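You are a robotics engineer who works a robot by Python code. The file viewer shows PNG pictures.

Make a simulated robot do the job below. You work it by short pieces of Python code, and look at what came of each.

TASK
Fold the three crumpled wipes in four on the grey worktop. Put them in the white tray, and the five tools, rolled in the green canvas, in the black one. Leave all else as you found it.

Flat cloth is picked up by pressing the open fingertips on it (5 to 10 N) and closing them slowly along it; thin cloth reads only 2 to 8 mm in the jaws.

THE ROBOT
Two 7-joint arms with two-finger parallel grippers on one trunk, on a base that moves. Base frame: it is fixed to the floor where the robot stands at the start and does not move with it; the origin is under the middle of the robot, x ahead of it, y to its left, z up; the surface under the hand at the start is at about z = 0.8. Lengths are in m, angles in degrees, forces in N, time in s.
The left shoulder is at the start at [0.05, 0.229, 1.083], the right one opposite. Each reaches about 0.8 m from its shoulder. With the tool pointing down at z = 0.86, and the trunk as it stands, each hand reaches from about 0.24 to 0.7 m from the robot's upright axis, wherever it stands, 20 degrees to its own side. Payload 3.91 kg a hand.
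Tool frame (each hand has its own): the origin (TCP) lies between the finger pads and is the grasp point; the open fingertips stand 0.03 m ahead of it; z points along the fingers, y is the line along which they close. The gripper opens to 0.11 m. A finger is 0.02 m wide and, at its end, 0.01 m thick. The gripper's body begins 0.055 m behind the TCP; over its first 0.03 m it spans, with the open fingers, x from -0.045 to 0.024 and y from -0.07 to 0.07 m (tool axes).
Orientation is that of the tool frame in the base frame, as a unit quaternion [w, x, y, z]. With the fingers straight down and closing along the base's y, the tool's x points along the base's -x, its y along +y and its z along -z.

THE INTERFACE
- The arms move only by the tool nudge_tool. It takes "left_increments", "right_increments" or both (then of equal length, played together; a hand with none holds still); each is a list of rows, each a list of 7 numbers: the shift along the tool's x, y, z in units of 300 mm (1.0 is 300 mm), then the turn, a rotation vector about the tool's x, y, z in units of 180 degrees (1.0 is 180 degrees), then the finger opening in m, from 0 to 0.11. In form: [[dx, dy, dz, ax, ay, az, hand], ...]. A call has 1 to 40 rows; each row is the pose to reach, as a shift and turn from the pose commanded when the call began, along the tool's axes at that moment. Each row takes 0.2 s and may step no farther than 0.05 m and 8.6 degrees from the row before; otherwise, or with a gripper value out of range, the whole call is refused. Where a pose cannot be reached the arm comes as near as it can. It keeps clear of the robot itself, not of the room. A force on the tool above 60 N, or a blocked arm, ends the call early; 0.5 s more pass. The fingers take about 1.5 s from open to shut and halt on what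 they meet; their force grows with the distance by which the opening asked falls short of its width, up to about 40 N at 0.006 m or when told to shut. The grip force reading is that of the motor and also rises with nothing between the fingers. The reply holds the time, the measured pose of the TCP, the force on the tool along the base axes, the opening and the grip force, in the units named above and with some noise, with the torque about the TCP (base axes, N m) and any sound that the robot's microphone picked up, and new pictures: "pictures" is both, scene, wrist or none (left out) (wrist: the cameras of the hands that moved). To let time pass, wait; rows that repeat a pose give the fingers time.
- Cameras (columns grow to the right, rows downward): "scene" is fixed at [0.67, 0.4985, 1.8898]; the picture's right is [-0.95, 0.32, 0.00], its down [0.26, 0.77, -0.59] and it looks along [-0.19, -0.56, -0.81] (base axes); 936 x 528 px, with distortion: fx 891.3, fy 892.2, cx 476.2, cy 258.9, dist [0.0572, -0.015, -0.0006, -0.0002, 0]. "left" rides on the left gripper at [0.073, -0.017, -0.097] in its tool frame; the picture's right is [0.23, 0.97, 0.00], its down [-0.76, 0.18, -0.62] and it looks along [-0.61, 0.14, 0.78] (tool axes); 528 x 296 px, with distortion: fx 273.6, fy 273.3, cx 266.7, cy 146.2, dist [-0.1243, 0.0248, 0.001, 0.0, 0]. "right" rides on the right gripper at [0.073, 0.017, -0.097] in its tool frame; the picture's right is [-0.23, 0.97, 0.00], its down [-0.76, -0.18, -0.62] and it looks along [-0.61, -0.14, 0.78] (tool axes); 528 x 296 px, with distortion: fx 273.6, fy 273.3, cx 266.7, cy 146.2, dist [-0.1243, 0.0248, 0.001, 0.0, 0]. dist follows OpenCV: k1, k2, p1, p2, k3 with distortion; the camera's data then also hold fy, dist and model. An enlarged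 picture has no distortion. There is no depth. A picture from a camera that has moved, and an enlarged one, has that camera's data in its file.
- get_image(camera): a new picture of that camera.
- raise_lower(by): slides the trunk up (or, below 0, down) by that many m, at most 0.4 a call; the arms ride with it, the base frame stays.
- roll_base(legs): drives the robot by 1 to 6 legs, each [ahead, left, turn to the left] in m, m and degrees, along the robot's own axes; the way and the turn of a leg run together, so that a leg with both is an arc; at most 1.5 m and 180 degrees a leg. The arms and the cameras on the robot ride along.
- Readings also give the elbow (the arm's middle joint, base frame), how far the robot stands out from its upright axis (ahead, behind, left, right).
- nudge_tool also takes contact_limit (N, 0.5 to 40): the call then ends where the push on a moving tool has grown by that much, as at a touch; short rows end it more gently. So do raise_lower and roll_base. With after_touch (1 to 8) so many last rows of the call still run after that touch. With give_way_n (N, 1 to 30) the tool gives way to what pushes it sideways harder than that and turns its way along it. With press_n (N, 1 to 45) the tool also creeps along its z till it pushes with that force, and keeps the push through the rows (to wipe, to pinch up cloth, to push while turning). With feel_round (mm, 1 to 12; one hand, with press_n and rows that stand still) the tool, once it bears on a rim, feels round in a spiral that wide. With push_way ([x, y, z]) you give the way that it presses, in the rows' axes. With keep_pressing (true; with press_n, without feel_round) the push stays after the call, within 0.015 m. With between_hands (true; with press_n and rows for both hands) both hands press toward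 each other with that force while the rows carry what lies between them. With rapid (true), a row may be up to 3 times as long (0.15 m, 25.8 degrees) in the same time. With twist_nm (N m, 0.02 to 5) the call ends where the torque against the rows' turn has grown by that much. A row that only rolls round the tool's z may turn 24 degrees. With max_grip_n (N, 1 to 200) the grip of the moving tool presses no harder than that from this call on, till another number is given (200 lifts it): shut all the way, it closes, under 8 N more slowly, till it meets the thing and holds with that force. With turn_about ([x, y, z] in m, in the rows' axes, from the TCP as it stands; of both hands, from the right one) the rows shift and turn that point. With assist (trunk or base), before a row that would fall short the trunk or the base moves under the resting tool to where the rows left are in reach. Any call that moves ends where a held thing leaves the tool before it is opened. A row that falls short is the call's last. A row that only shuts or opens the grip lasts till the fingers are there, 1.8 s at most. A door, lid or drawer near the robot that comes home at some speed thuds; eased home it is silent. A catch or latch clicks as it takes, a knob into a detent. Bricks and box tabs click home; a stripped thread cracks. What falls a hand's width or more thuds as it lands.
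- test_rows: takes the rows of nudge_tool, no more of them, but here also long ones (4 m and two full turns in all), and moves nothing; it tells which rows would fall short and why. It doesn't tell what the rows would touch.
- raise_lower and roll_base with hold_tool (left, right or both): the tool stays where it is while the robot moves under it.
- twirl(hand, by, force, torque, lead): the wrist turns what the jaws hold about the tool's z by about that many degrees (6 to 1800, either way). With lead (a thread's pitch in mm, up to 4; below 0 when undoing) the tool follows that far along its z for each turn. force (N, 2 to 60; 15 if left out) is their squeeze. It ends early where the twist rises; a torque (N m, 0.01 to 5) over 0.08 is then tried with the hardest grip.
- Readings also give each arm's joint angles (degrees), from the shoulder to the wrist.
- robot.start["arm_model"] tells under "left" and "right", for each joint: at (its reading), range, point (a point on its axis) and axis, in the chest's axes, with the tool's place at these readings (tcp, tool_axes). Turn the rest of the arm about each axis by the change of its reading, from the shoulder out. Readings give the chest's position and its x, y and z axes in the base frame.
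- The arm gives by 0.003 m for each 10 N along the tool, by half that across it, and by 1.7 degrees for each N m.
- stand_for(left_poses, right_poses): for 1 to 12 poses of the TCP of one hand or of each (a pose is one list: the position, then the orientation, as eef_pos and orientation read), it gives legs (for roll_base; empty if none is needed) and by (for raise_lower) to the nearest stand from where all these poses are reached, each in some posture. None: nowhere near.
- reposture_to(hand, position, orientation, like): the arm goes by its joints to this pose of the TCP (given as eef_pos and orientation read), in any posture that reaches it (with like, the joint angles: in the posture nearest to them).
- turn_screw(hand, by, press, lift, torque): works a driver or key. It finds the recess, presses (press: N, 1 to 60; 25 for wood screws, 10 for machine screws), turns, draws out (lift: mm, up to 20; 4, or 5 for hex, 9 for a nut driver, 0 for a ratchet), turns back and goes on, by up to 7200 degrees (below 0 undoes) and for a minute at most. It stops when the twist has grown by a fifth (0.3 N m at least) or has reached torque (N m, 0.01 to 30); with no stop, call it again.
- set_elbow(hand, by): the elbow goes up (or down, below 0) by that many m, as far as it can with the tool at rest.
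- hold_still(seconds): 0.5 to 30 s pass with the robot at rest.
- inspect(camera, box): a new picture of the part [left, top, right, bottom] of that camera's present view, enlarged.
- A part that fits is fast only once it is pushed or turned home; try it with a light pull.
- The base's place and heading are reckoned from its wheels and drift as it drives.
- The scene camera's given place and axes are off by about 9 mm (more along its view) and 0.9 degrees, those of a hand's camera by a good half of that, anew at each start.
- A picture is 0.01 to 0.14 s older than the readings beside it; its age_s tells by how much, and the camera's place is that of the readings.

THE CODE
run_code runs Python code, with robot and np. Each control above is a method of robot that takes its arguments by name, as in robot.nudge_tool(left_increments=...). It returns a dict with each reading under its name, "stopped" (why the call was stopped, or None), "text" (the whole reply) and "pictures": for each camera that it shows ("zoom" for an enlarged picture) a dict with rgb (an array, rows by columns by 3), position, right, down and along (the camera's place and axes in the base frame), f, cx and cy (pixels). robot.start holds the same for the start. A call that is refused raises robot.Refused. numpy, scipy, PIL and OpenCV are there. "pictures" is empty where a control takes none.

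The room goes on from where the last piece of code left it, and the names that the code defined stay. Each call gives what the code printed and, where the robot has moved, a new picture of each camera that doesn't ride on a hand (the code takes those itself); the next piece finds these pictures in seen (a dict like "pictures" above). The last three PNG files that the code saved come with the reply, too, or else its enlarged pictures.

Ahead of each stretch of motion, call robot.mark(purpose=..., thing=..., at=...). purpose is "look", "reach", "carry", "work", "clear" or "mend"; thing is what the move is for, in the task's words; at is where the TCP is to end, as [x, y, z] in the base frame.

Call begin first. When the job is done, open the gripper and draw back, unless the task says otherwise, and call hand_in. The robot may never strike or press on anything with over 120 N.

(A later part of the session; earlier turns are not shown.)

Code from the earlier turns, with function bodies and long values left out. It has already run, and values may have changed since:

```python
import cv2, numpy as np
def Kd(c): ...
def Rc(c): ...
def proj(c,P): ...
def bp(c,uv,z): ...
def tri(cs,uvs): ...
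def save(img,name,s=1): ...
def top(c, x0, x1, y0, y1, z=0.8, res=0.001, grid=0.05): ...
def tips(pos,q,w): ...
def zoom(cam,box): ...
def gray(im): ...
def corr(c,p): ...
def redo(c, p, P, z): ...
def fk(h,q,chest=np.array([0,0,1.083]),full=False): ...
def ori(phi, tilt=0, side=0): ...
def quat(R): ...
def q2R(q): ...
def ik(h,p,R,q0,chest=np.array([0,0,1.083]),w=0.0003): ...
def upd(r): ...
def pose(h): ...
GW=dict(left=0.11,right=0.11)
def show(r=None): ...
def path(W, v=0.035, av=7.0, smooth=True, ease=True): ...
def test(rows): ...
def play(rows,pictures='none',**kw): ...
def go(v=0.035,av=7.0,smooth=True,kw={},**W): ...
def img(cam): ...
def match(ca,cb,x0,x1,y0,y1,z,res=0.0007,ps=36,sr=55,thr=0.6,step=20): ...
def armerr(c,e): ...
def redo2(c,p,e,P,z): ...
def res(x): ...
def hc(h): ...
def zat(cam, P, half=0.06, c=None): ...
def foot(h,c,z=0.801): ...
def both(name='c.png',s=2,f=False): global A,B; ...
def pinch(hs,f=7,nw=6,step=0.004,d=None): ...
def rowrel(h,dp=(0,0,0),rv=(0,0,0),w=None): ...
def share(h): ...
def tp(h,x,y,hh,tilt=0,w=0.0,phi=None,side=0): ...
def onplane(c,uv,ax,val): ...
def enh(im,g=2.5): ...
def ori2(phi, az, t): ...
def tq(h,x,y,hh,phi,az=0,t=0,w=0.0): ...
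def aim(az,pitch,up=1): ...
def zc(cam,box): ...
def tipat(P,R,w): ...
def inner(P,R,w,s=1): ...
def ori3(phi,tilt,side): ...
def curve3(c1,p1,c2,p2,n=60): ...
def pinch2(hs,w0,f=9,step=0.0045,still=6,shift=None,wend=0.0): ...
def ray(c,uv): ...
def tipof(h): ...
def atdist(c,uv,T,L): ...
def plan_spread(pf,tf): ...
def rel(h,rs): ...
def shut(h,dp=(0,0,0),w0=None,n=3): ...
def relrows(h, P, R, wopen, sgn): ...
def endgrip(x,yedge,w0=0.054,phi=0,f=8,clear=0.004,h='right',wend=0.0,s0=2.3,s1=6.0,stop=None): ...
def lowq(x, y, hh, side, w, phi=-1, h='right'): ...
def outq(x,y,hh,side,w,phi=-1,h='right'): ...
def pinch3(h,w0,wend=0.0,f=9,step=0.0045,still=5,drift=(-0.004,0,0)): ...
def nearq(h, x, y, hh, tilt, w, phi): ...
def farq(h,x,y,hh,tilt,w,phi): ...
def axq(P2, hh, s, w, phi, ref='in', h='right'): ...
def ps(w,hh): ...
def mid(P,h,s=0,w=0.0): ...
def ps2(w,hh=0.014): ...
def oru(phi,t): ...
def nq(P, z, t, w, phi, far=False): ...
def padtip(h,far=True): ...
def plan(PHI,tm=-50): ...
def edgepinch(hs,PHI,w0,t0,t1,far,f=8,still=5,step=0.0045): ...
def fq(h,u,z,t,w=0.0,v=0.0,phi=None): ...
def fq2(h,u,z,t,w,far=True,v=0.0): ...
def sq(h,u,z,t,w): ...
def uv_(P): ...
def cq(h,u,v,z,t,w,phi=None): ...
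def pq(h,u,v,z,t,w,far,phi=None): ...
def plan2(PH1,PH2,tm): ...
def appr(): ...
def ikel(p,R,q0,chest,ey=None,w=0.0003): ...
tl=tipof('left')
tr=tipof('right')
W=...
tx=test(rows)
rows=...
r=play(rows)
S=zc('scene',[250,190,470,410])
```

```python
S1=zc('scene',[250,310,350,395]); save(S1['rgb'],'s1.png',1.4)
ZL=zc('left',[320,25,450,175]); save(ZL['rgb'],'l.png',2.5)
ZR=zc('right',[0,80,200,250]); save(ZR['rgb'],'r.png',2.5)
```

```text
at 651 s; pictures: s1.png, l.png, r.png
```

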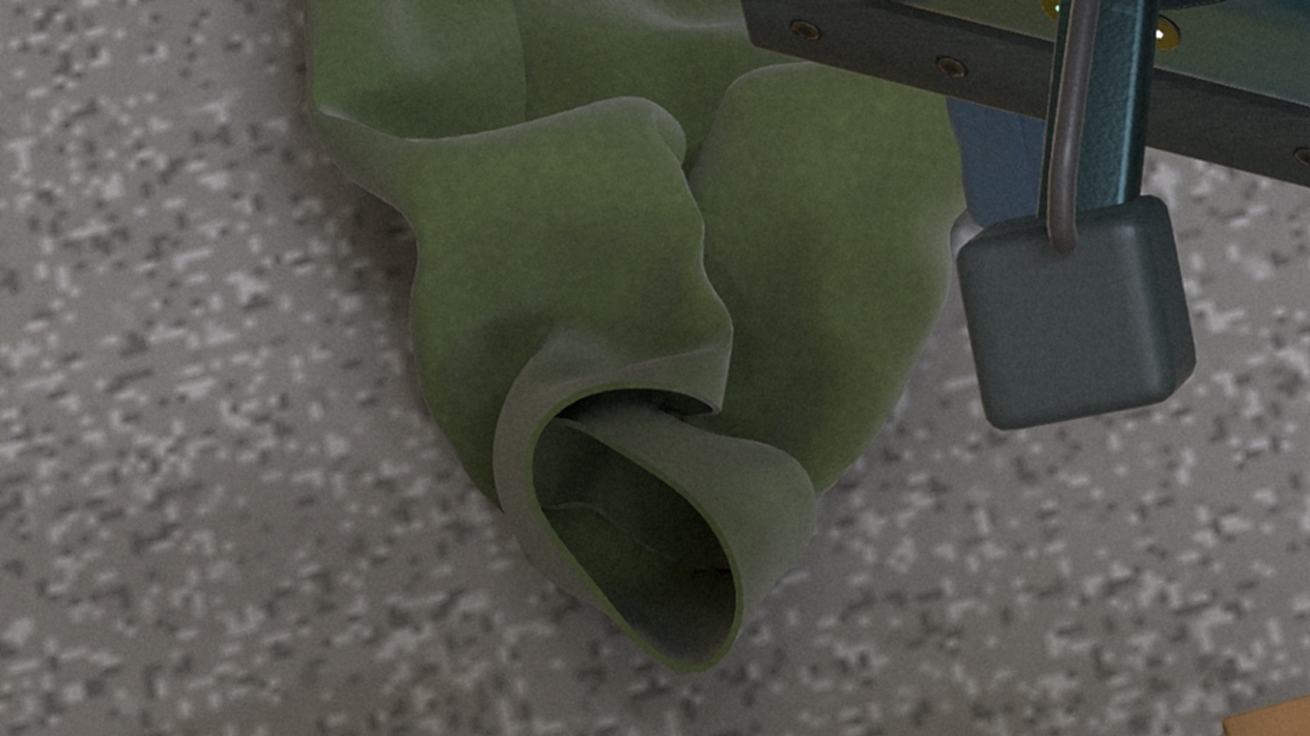

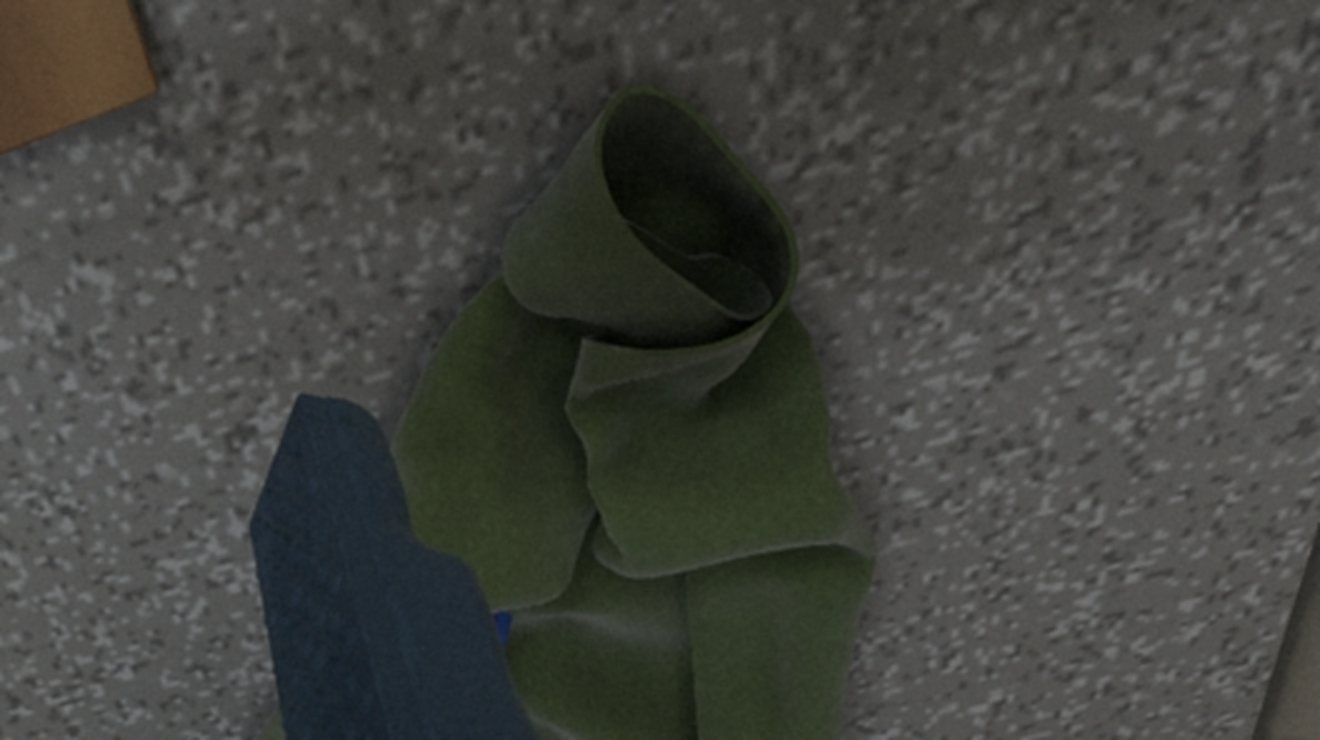

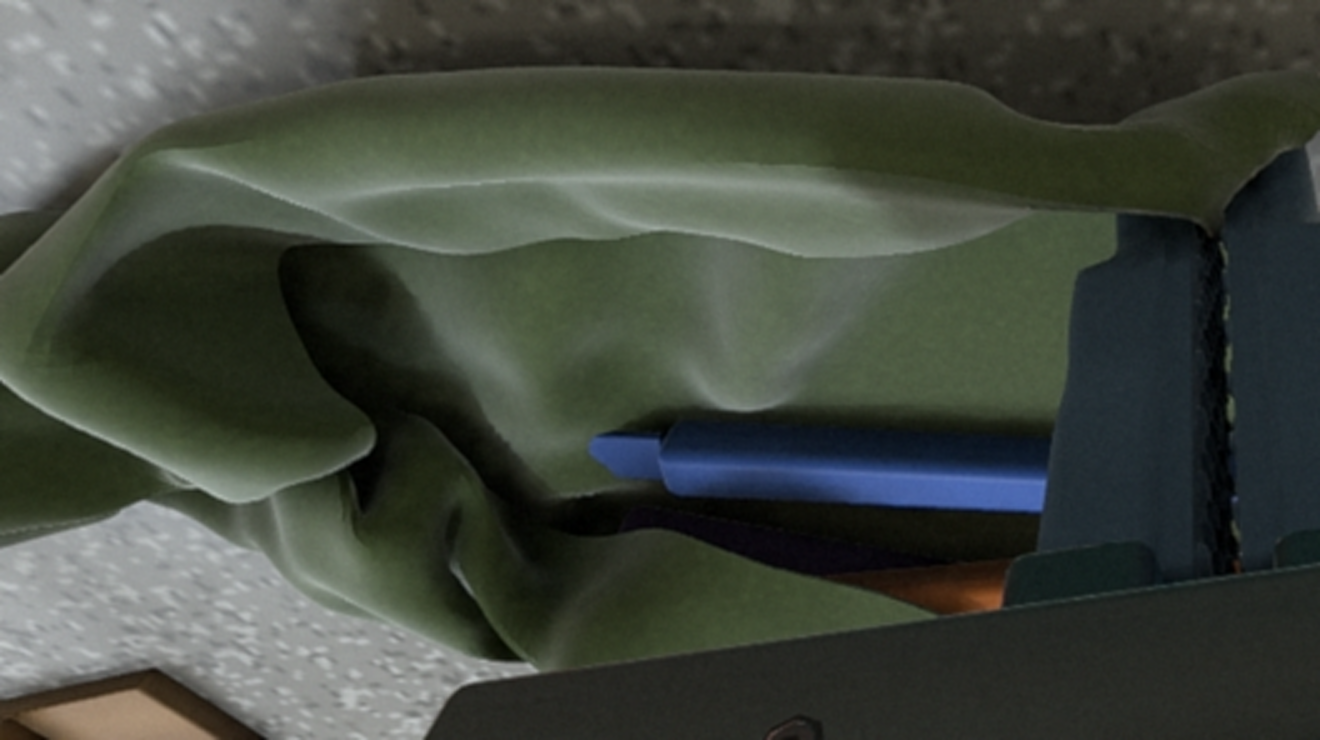

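```python
robot.mark(purpose='mend',thing='green canvas, inner flap',at=[0.588,-0.205,0.895])
rows=path({'left':[tipat([0.592,-0.16,0.885],ori(55),0.04),tipat([0.588,-0.205,0.865],ori(55),0.044)]},0.025,7.0); print(test(rows))
r=play(rows); show(r)
A=hc('left'); save(foot('left',A,0.81),'c.png',2.5)
ZL=zc('left',[130,0,450,220]); save(enh(ZL['rgb']),'l.png',2.5)
B=hc('right'); save(B['rgb'],'r.png',2.5)
```

```text
every row is in reach
TXT ["left joints allow a turn about the tool's z of: [280.0, -50.0]"]
left [ 0.5873 -0.2061  0.895 ] z [ 0.  0. -1.] phi 55 w 0.0441 gf 0.0 F [-0.1, 0.8, 0.3] elb [0.4279, 0.049, 1.076] q [87.8, 13.8, -87.0, 75.7, -92.9, 91.8, 116.8]
right [ 0.6736 -0.346   0.8458] z [ 0.   -0.02 -1.  ] phi -4 w 0.0026 gf 20.3 F [-0.1, 0.6, 0.3] elb [0.428, -0.5041, 1.0989] q [93.5, 11.0, -110.7, 50.9, -75.4, 77.5, 41.3]
t 652.6 base [0.0719, -0.2358, -0.3] out [0.7, 0.3, 0.34, 0.34] chest [0.0711, -0.2332, 1.0866]
at 655 s; pictures: scene, c.png, l.png, r.png
```

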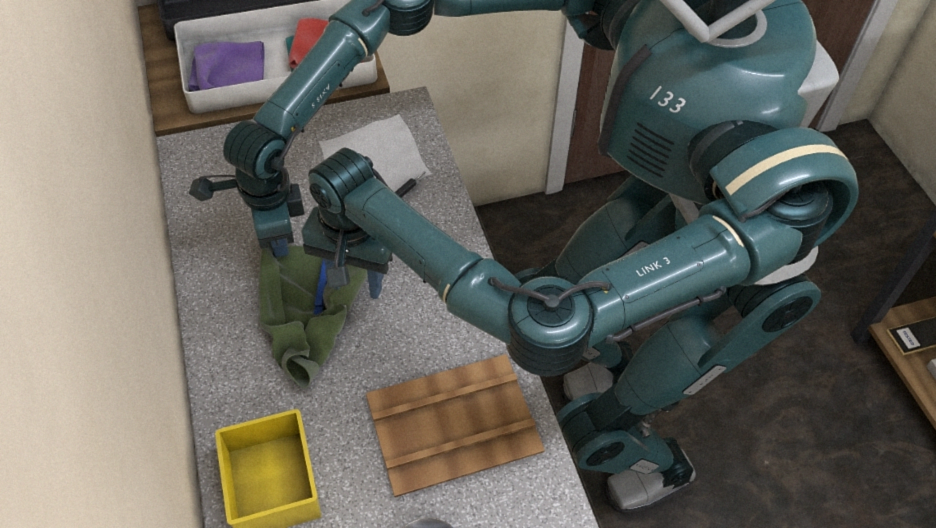

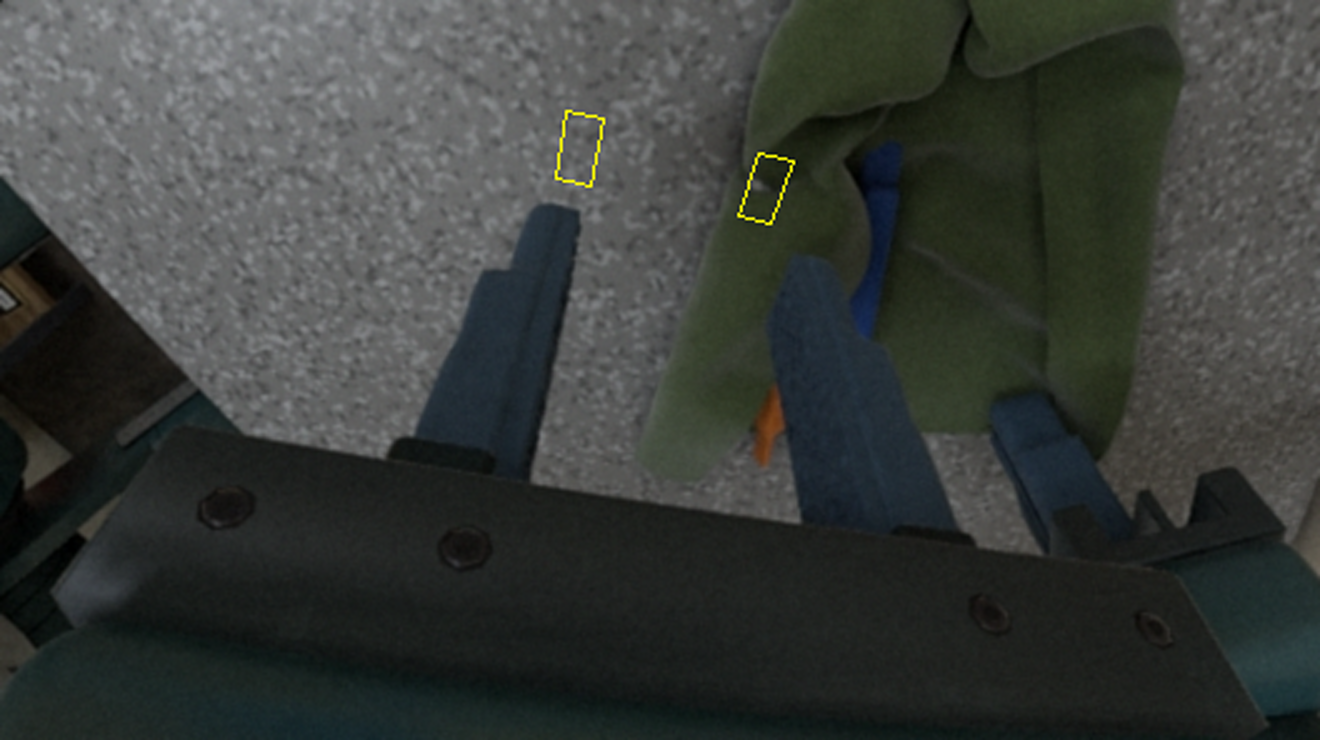

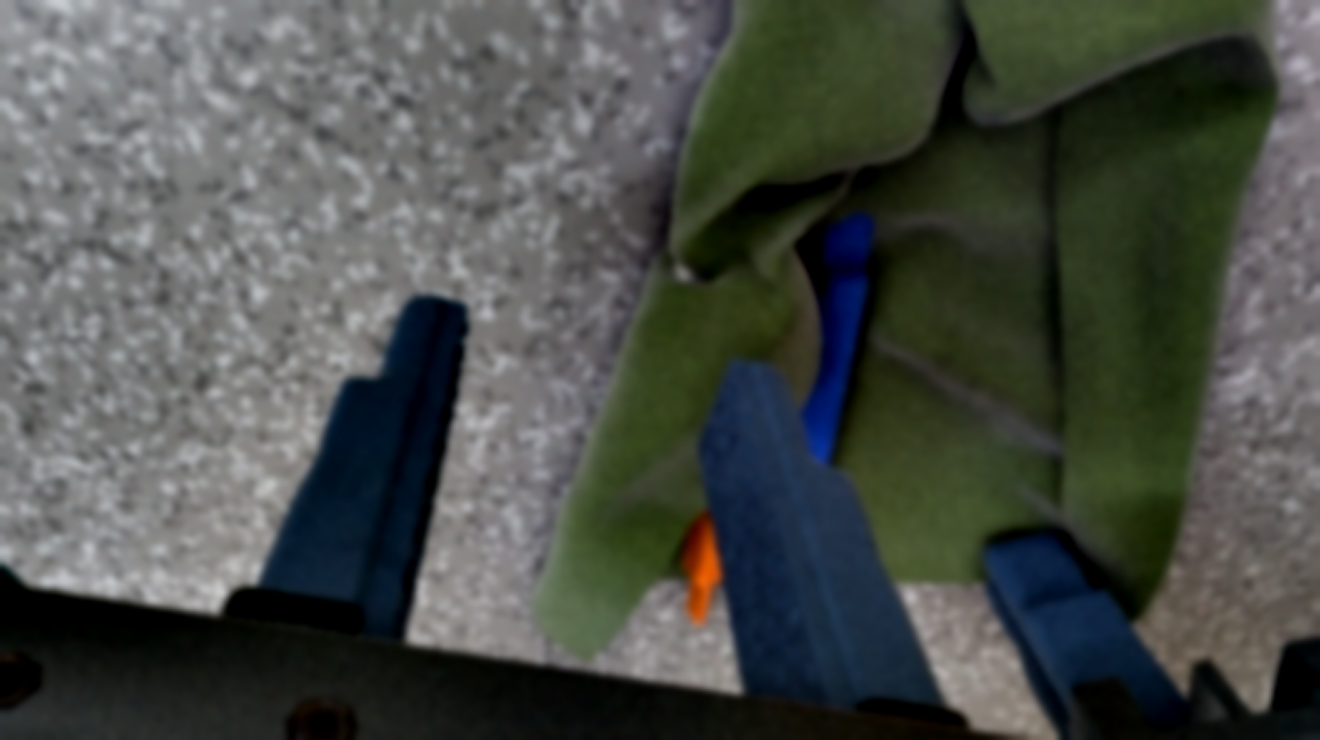

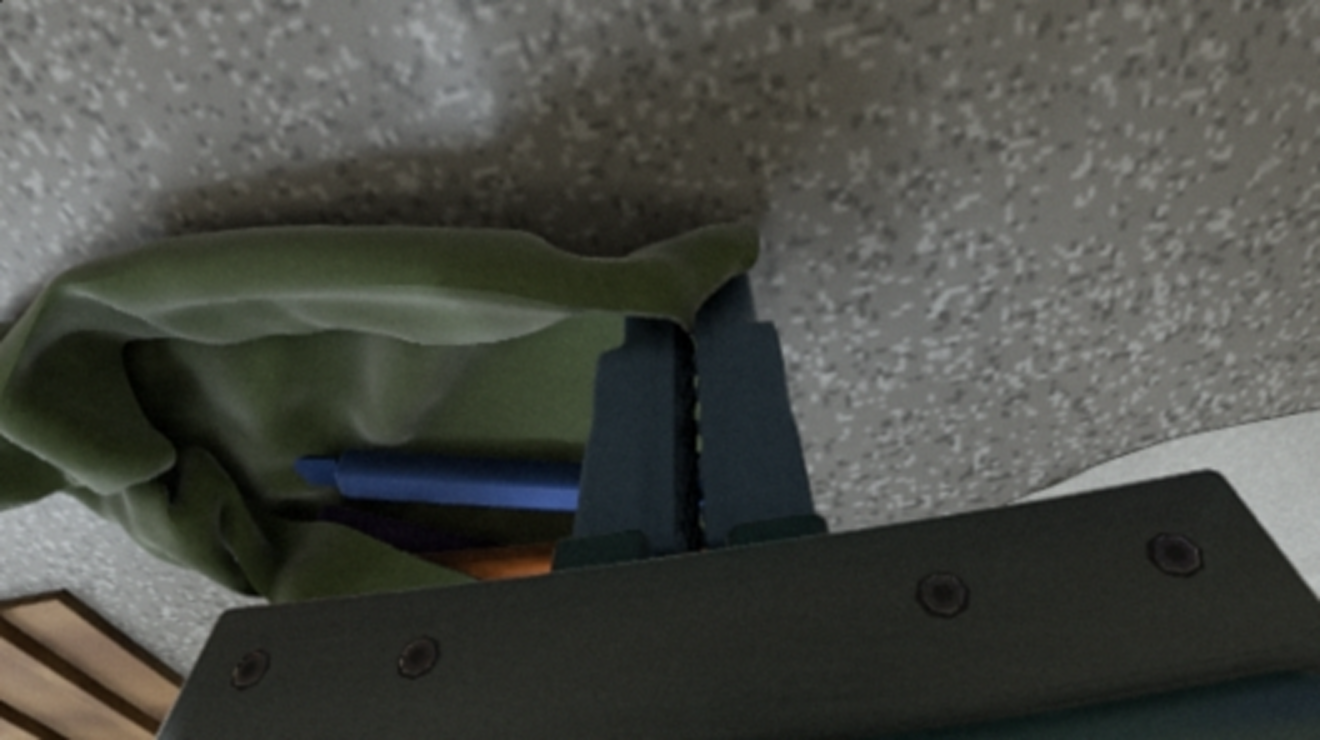

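```python
S=zc('scene',[245,235,405,395]); save(S['rgb'],'s.png',1.5)
save(top(A,0.48,0.74,-0.38,-0.10,0.815,0.0003,0.02),'t.png')
save(top(S,0.48,0.74,-0.38,-0.10,0.815,0.0003,0.02),'t2.png')
```

```text
at 656 s; pictures: s.png, t.png, t2.png
```

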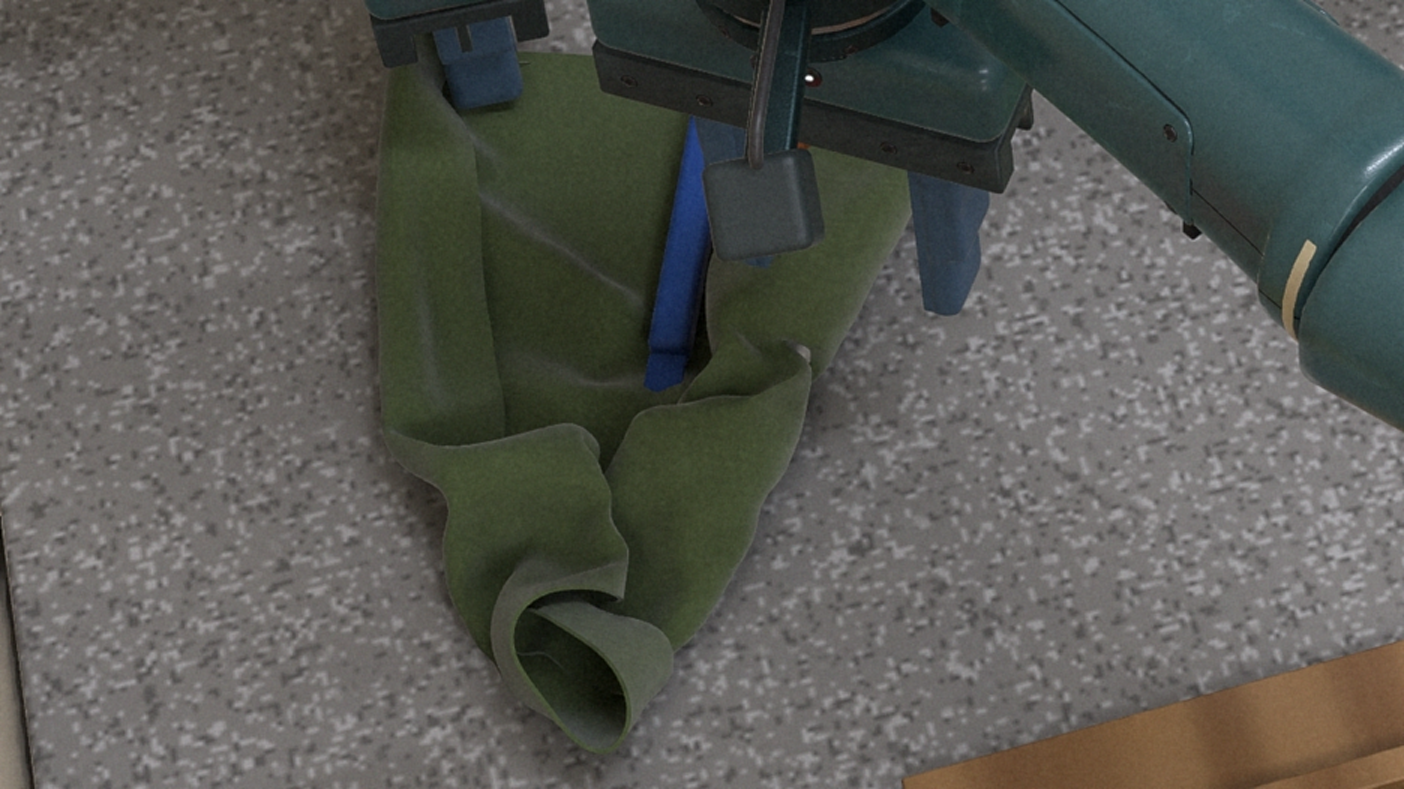

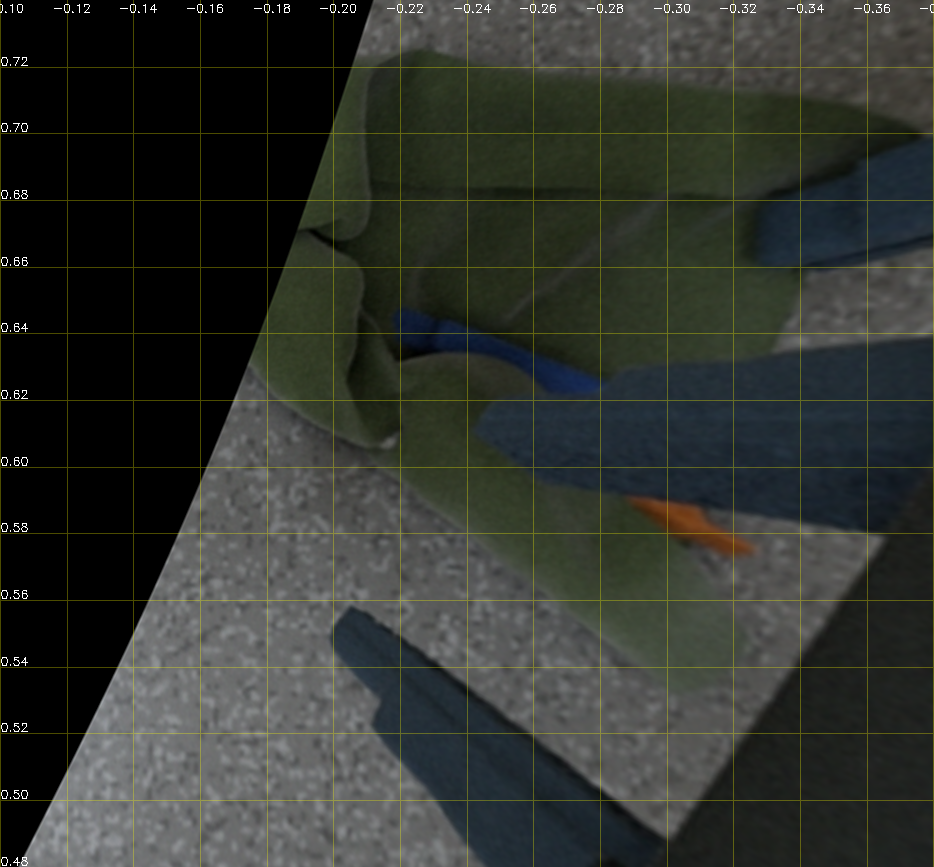

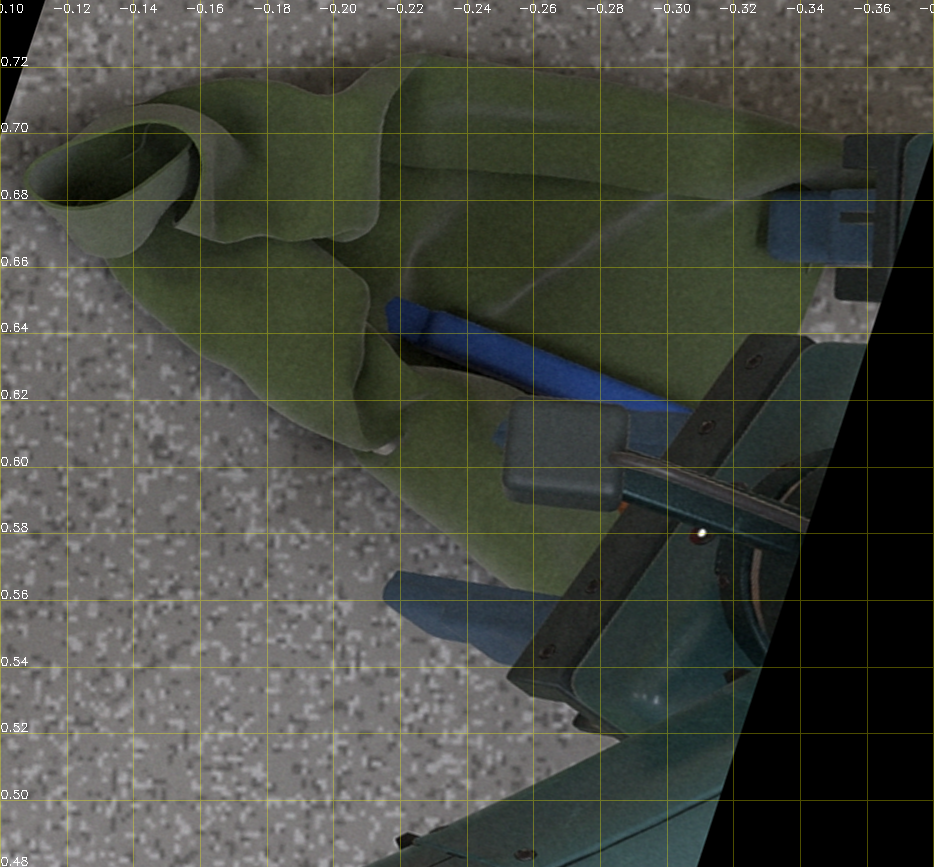

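```python
robot.mark(purpose='mend',thing='green canvas, inner flap',at=[0.640,-0.190,0.838])
rows=path({'left':[tipat([0.632,-0.191,0.845],ori(47),0.06),tipat([0.640,-0.190,0.828],ori(45),0.061)]},0.02,7.0); print(test(rows))
r=play(rows); show(r)
A=hc('left'); save(foot('left',A,0.812),'c.png',2.5)
```

```text
every row is in reach
TXT ["left joints allow a turn about the tool's z of: [260.0, -80.0]"]
left [ 0.6409 -0.189   0.8575] z [-0. -0. -1.] phi 45 w 0.0609 gf 0.0 F [-0.7, 0.5, 0.3] elb [0.43, 0.0261, 1.0601] q [84.9, 9.5, -88.5, 58.5, -94.5, 87.8, 94.3]
right [ 0.6736 -0.3461  0.8459] z [ 0.   -0.02 -1.  ] phi -4 w 0.0026 gf 21.4 F [0.0, 0.4, 0.2] elb [0.428, -0.5041, 1.0989] q [93.5, 11.0, -110.7, 50.9, -75.4, 77.5, 41.3]
t 657.8 base [0.0719, -0.2358, -0.3] out [0.7, 0.3, 0.32, 0.34] chest [0.0712, -0.2332, 1.0866]
at 658 s; pictures: scene, c.png
```

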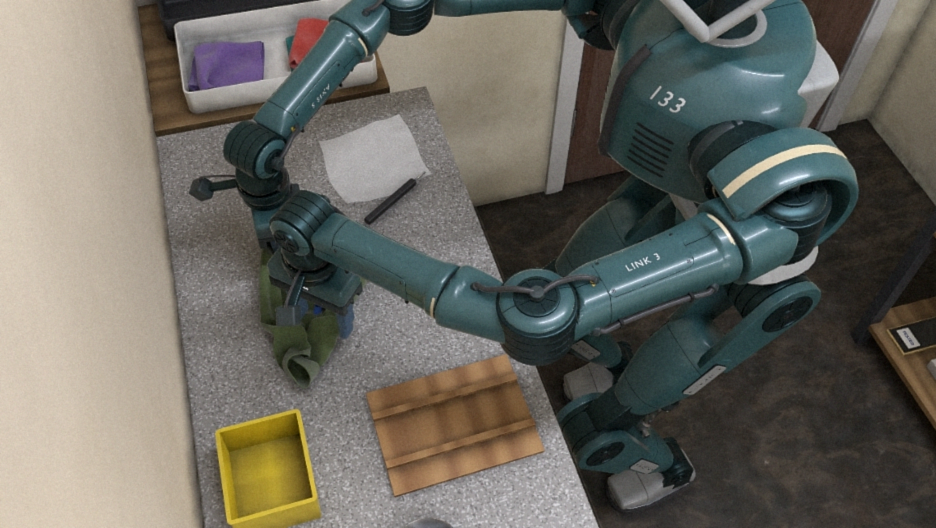

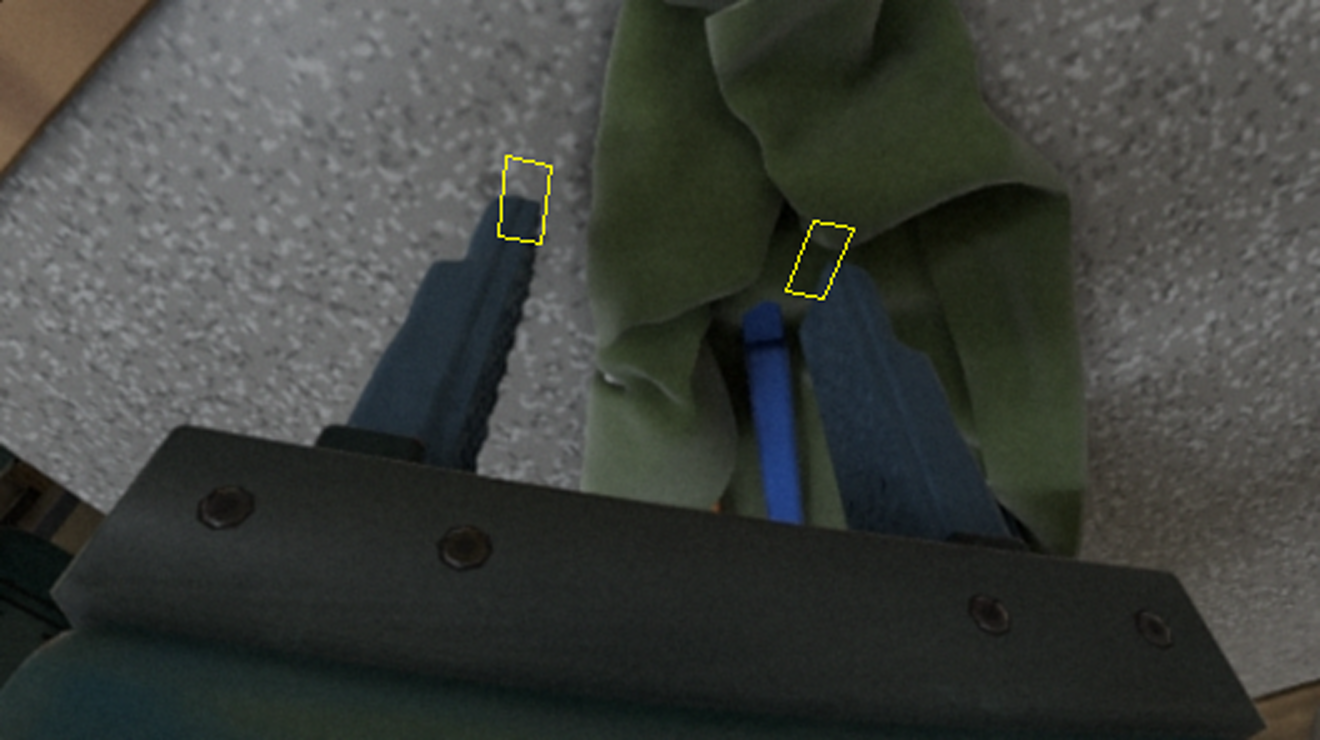

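```python
def gq(P,z,phi,az,t,w,side):
    # pose from the pad tip on the side toward azimuth az (side=+1) or away from it (side=-1)
    R=ori2(phi,az,t); a=np.array([np.cos(np.radians(az)),np.sin(np.radians(az)),0]); e=R[:,1]*np.sign(R[:,1]@a)
    return tipat(np.array([P[0],P[1],z])-side*e*max(w,0.002)/2,R,w)
e_=np.array([np.cos(np.radians(-45)),np.sin(np.radians(-45)),0])
Pf=tipof('left')+e_*(0.0305-0.002); Pn=Pf-0.038*e_
robot.mark(purpose='mend',thing='green canvas, inner flap',at=[float(Pn[0]),float(Pn[1]),0.832])
r=play(path({'left':[gq(Pf,0.820,45,-45,4,0.039,1),gq(Pf,0.8055,45,-45,5.5,0.038,1)]},0.008,5.0)); show(r)
a0=hc('left')['rgb']
zn=0.8055-0.038*np.sin(np.radians(5.5))
rs=[gq(Pn,zn,45,-45,5.5,w,-1) for w in (0.032,0.026,0.020,0.014,0.008)]; a=gq(Pn,zn,45,-45,5.5,0.003,-1); rs+=[(a[0],a[1],0.0)]*2
r=play({'left':rs},max_grip_n=35); show(r)
A=hc('left'); save(np.vstack([a0,A['rgb']]),'c.png',2)
```

```text
TXT ["left joints allow a turn about the tool's z of: [260.0, -80.0]"]
left [ 0.6452 -0.1941  0.8338] z [ 0.07 -0.07 -1.  ] phi 45 w 0.038 gf 0.0 F [-0.4, 0.8, 0.6] elb [0.427, 0.037, 1.0451] q [82.2, 11.6, -88.7, 61.9, -97.4, 80.8, 95.7]
right [ 0.6736 -0.3461  0.8459] z [ 0.   -0.02 -1.  ] phi -4 w 0.0026 gf 21.2 F [0.1, 0.8, 0.1] elb [0.428, -0.5041, 1.0989] q [93.5, 11.0, -110.7, 50.9, -75.4, 77.5, 41.3]
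t 659.4 base [0.0719, -0.2358, -0.3] out [0.7, 0.3, 0.33, 0.34] chest [0.0711, -0.2332, 1.0866]
TXT ["left joints allow a turn about the tool's z of: [270.0, -70.0]"]
left [ 0.6334 -0.1822  0.8326] z [ 0.06 -0.07 -1.  ] phi 45 w 0.0136 gf 30.0 F [0.2, 0.4, 0.6] elb [0.424, 0.0572, 1.0441] q [81.8, 15.3, -88.7, 67.6, -97.4, 80.7, 97.6]
right [ 0.6736 -0.3462  0.8458] z [ 0.   -0.02 -1.  ] phi -4 w 0.0026 gf 21.4 F [-0.1, 0.4, 0.4] elb [0.428, -0.5041, 1.0989] q [93.5, 11.0, -110.7, 50.9, -75.4, 77.5, 41.3]
t 660.9 base [0.0719, -0.2358, -0.3] out [0.7, 0.3, 0.35, 0.34] chest [0.0712, -0.2332, 1.0866]
at 661 s; pictures: scene, c.png
```

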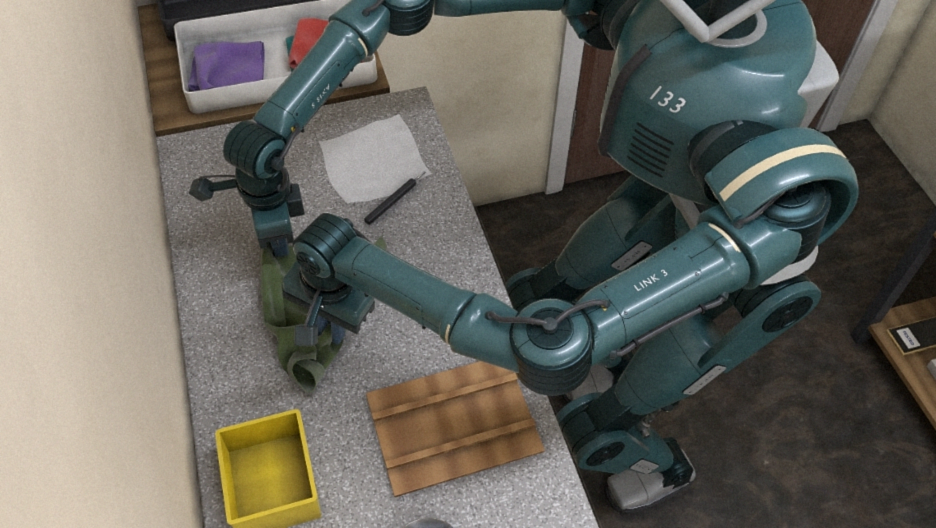

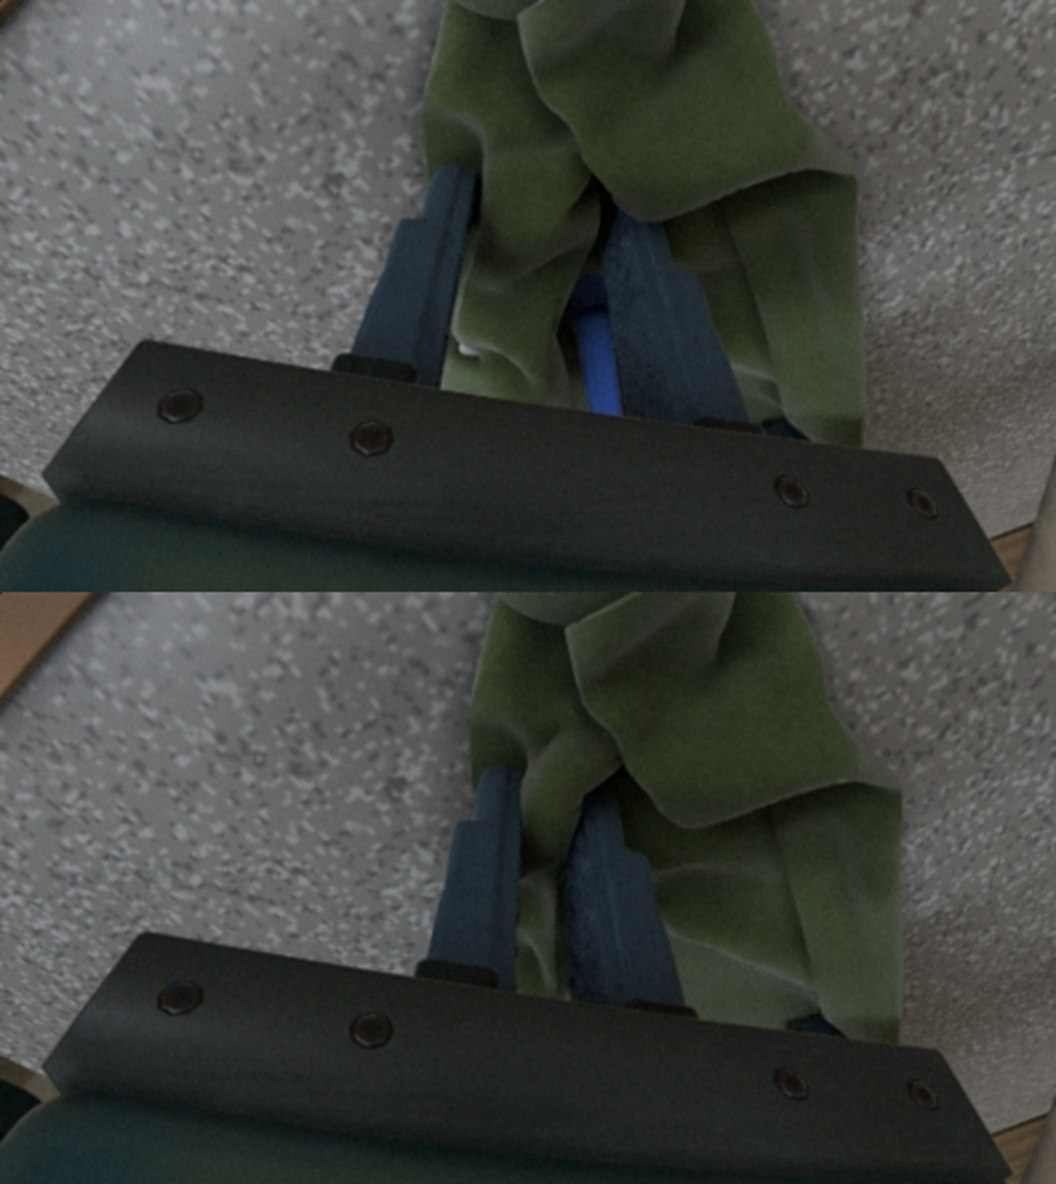

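```python
robot.mark(purpose='mend',thing='green canvas, inner flap',at=[0.6334,-0.182,0.842])
rows=[rowrel('left',w=0.019),rowrel('left',dp=(0,0,0.004),w=0.019),rowrel('left',dp=(0.002,0.002,0.009),w=0.019),rowrel('left',dp=(0.002,0.002,0.009),w=0.0),rowrel('left',dp=(0.002,0.002,0.009),w=0.0)]
r=upd(robot.nudge_tool(left_increments=rows,pictures='none')); GW['left']=0.0; show(r)
A=hc('left'); B=hc('right'); save(np.vstack([A['rgb'],B['rgb']]),'c.png',2)
```

```text
TXT ["left joints allow a turn about the tool's z of: [270.0, -70.0]"]
left [ 0.6349 -0.1796  0.8414] z [ 0.06 -0.07 -1.  ] phi 45 w 0.013 gf 33.5 F [-0.5, 0.7, 0.2] elb [0.4241, 0.059, 1.048] q [82.6, 15.7, -88.2, 67.7, -96.9, 81.6, 97.3]
right [ 0.6736 -0.3462  0.8458] z [ 0.   -0.02 -1.  ] phi -4 w 0.0026 gf 20.6 F [0.2, 0.5, 0.3] elb [0.428, -0.5041, 1.0989] q [93.5, 11.0, -110.7, 50.9, -75.4, 77.5, 41.3]
t 667.6 base [0.0719, -0.2358, -0.3] out [0.7, 0.3, 0.36, 0.34] chest [0.0711, -0.2332, 1.0866]
at 668 s; pictures: scene, c.png
```

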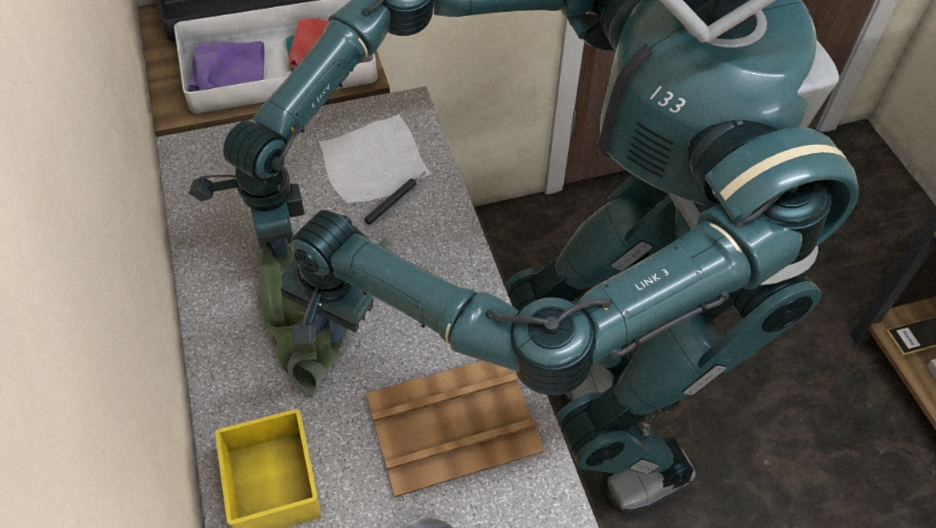

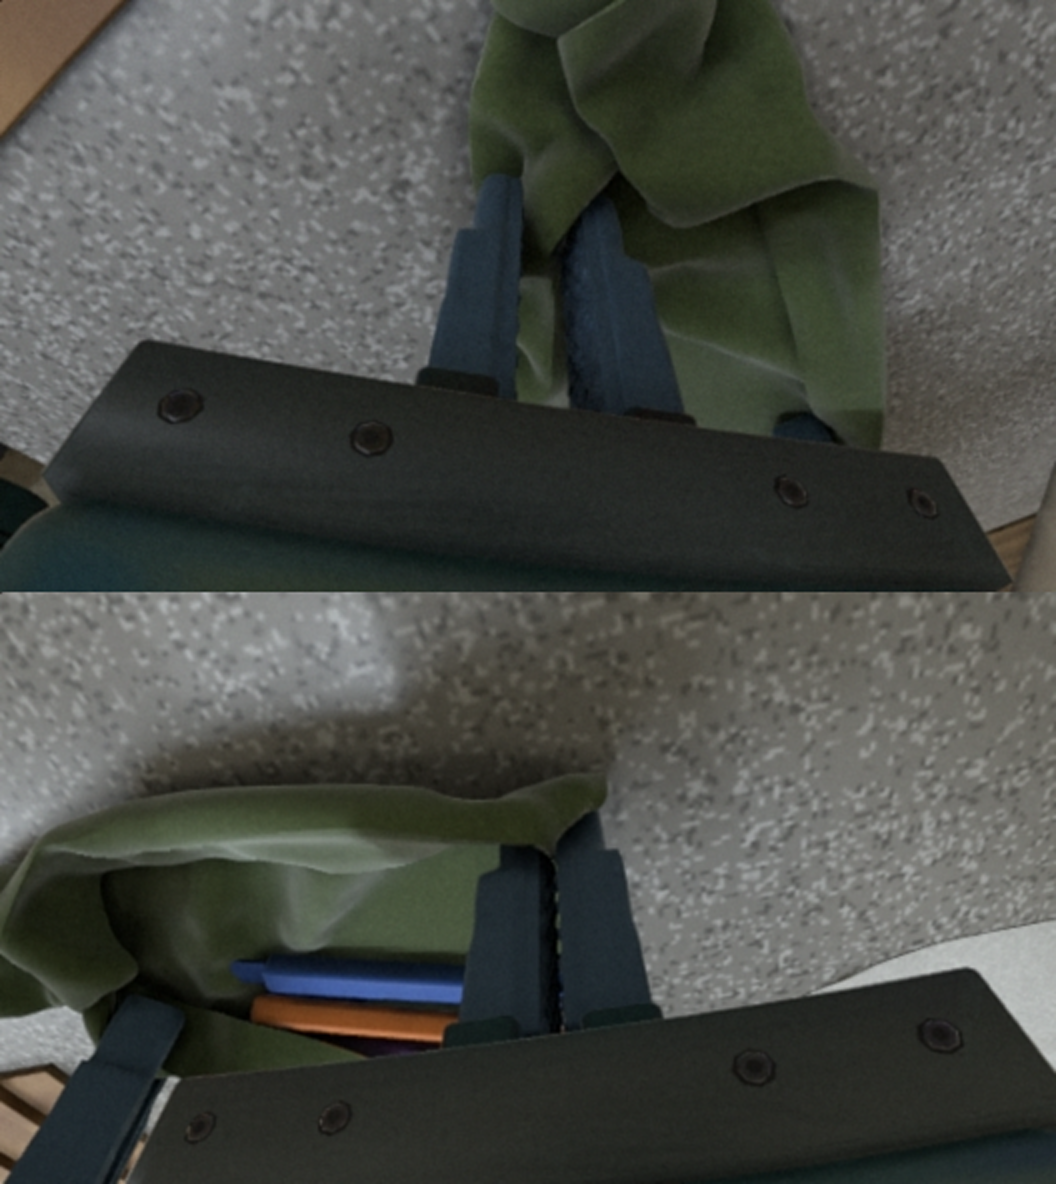

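```python
robot.mark(purpose='mend',thing='green canvas, left half',at=[0.52,-0.157,0.843])
W={'left':[tipat([0.603,-0.166,0.817],ori2(60,-30,3),0),tipat([0.560,-0.159,0.817],ori(76),0),tipat([0.520,-0.157,0.813],ori(80),0)],
   'right':[tipat([0.672,-0.345,0.817],ori(-3),0),tipat([0.668,-0.344,0.817],ori(-3),0),tipat([0.662,-0.343,0.816],ori(-3),0)]}
rows=path(W,0.012,5.0); tx=test(rows); print(tx)
if 'every' in tx:
    r=play(rows); show(r)
    both('c.png',2)
    S=zc('scene',[250,200,470,410]); save(S['rgb'],'s.png',1.3)
```

```text
every row is in reach
TXT ["left joints allow a turn about the tool's z of: [320.0, -20.0]", "right joints allow a turn about the tool's z of: [130.0, -210.0]"]
left [ 0.5204 -0.1575  0.8431] z [ 0. -0. -1.] phi 81 w 0.013 gf 33.8 F [2.9, -0.8, 0.3] elb [0.4039, 0.1199, 1.049] q [82.2, 27.6, -89.9, 98.4, -97.6, 87.3, 151.7]
right [ 0.662  -0.3423  0.8451] z [-0.  0. -1.] phi -3 w 0.0026 gf 21.7 F [-2.7, 2.5, -0.3] elb [0.4259, -0.5158, 1.1018] q [94.0, 13.1, -110.4, 55.9, -75.4, 76.4, 42.7]
t 670.5 base [0.0719, -0.2358, -0.3] out [0.69, 0.3, 0.41, 0.35] chest [0.0713, -0.233, 1.0875]
at 672 s; pictures: scene, c.png, s.png
```

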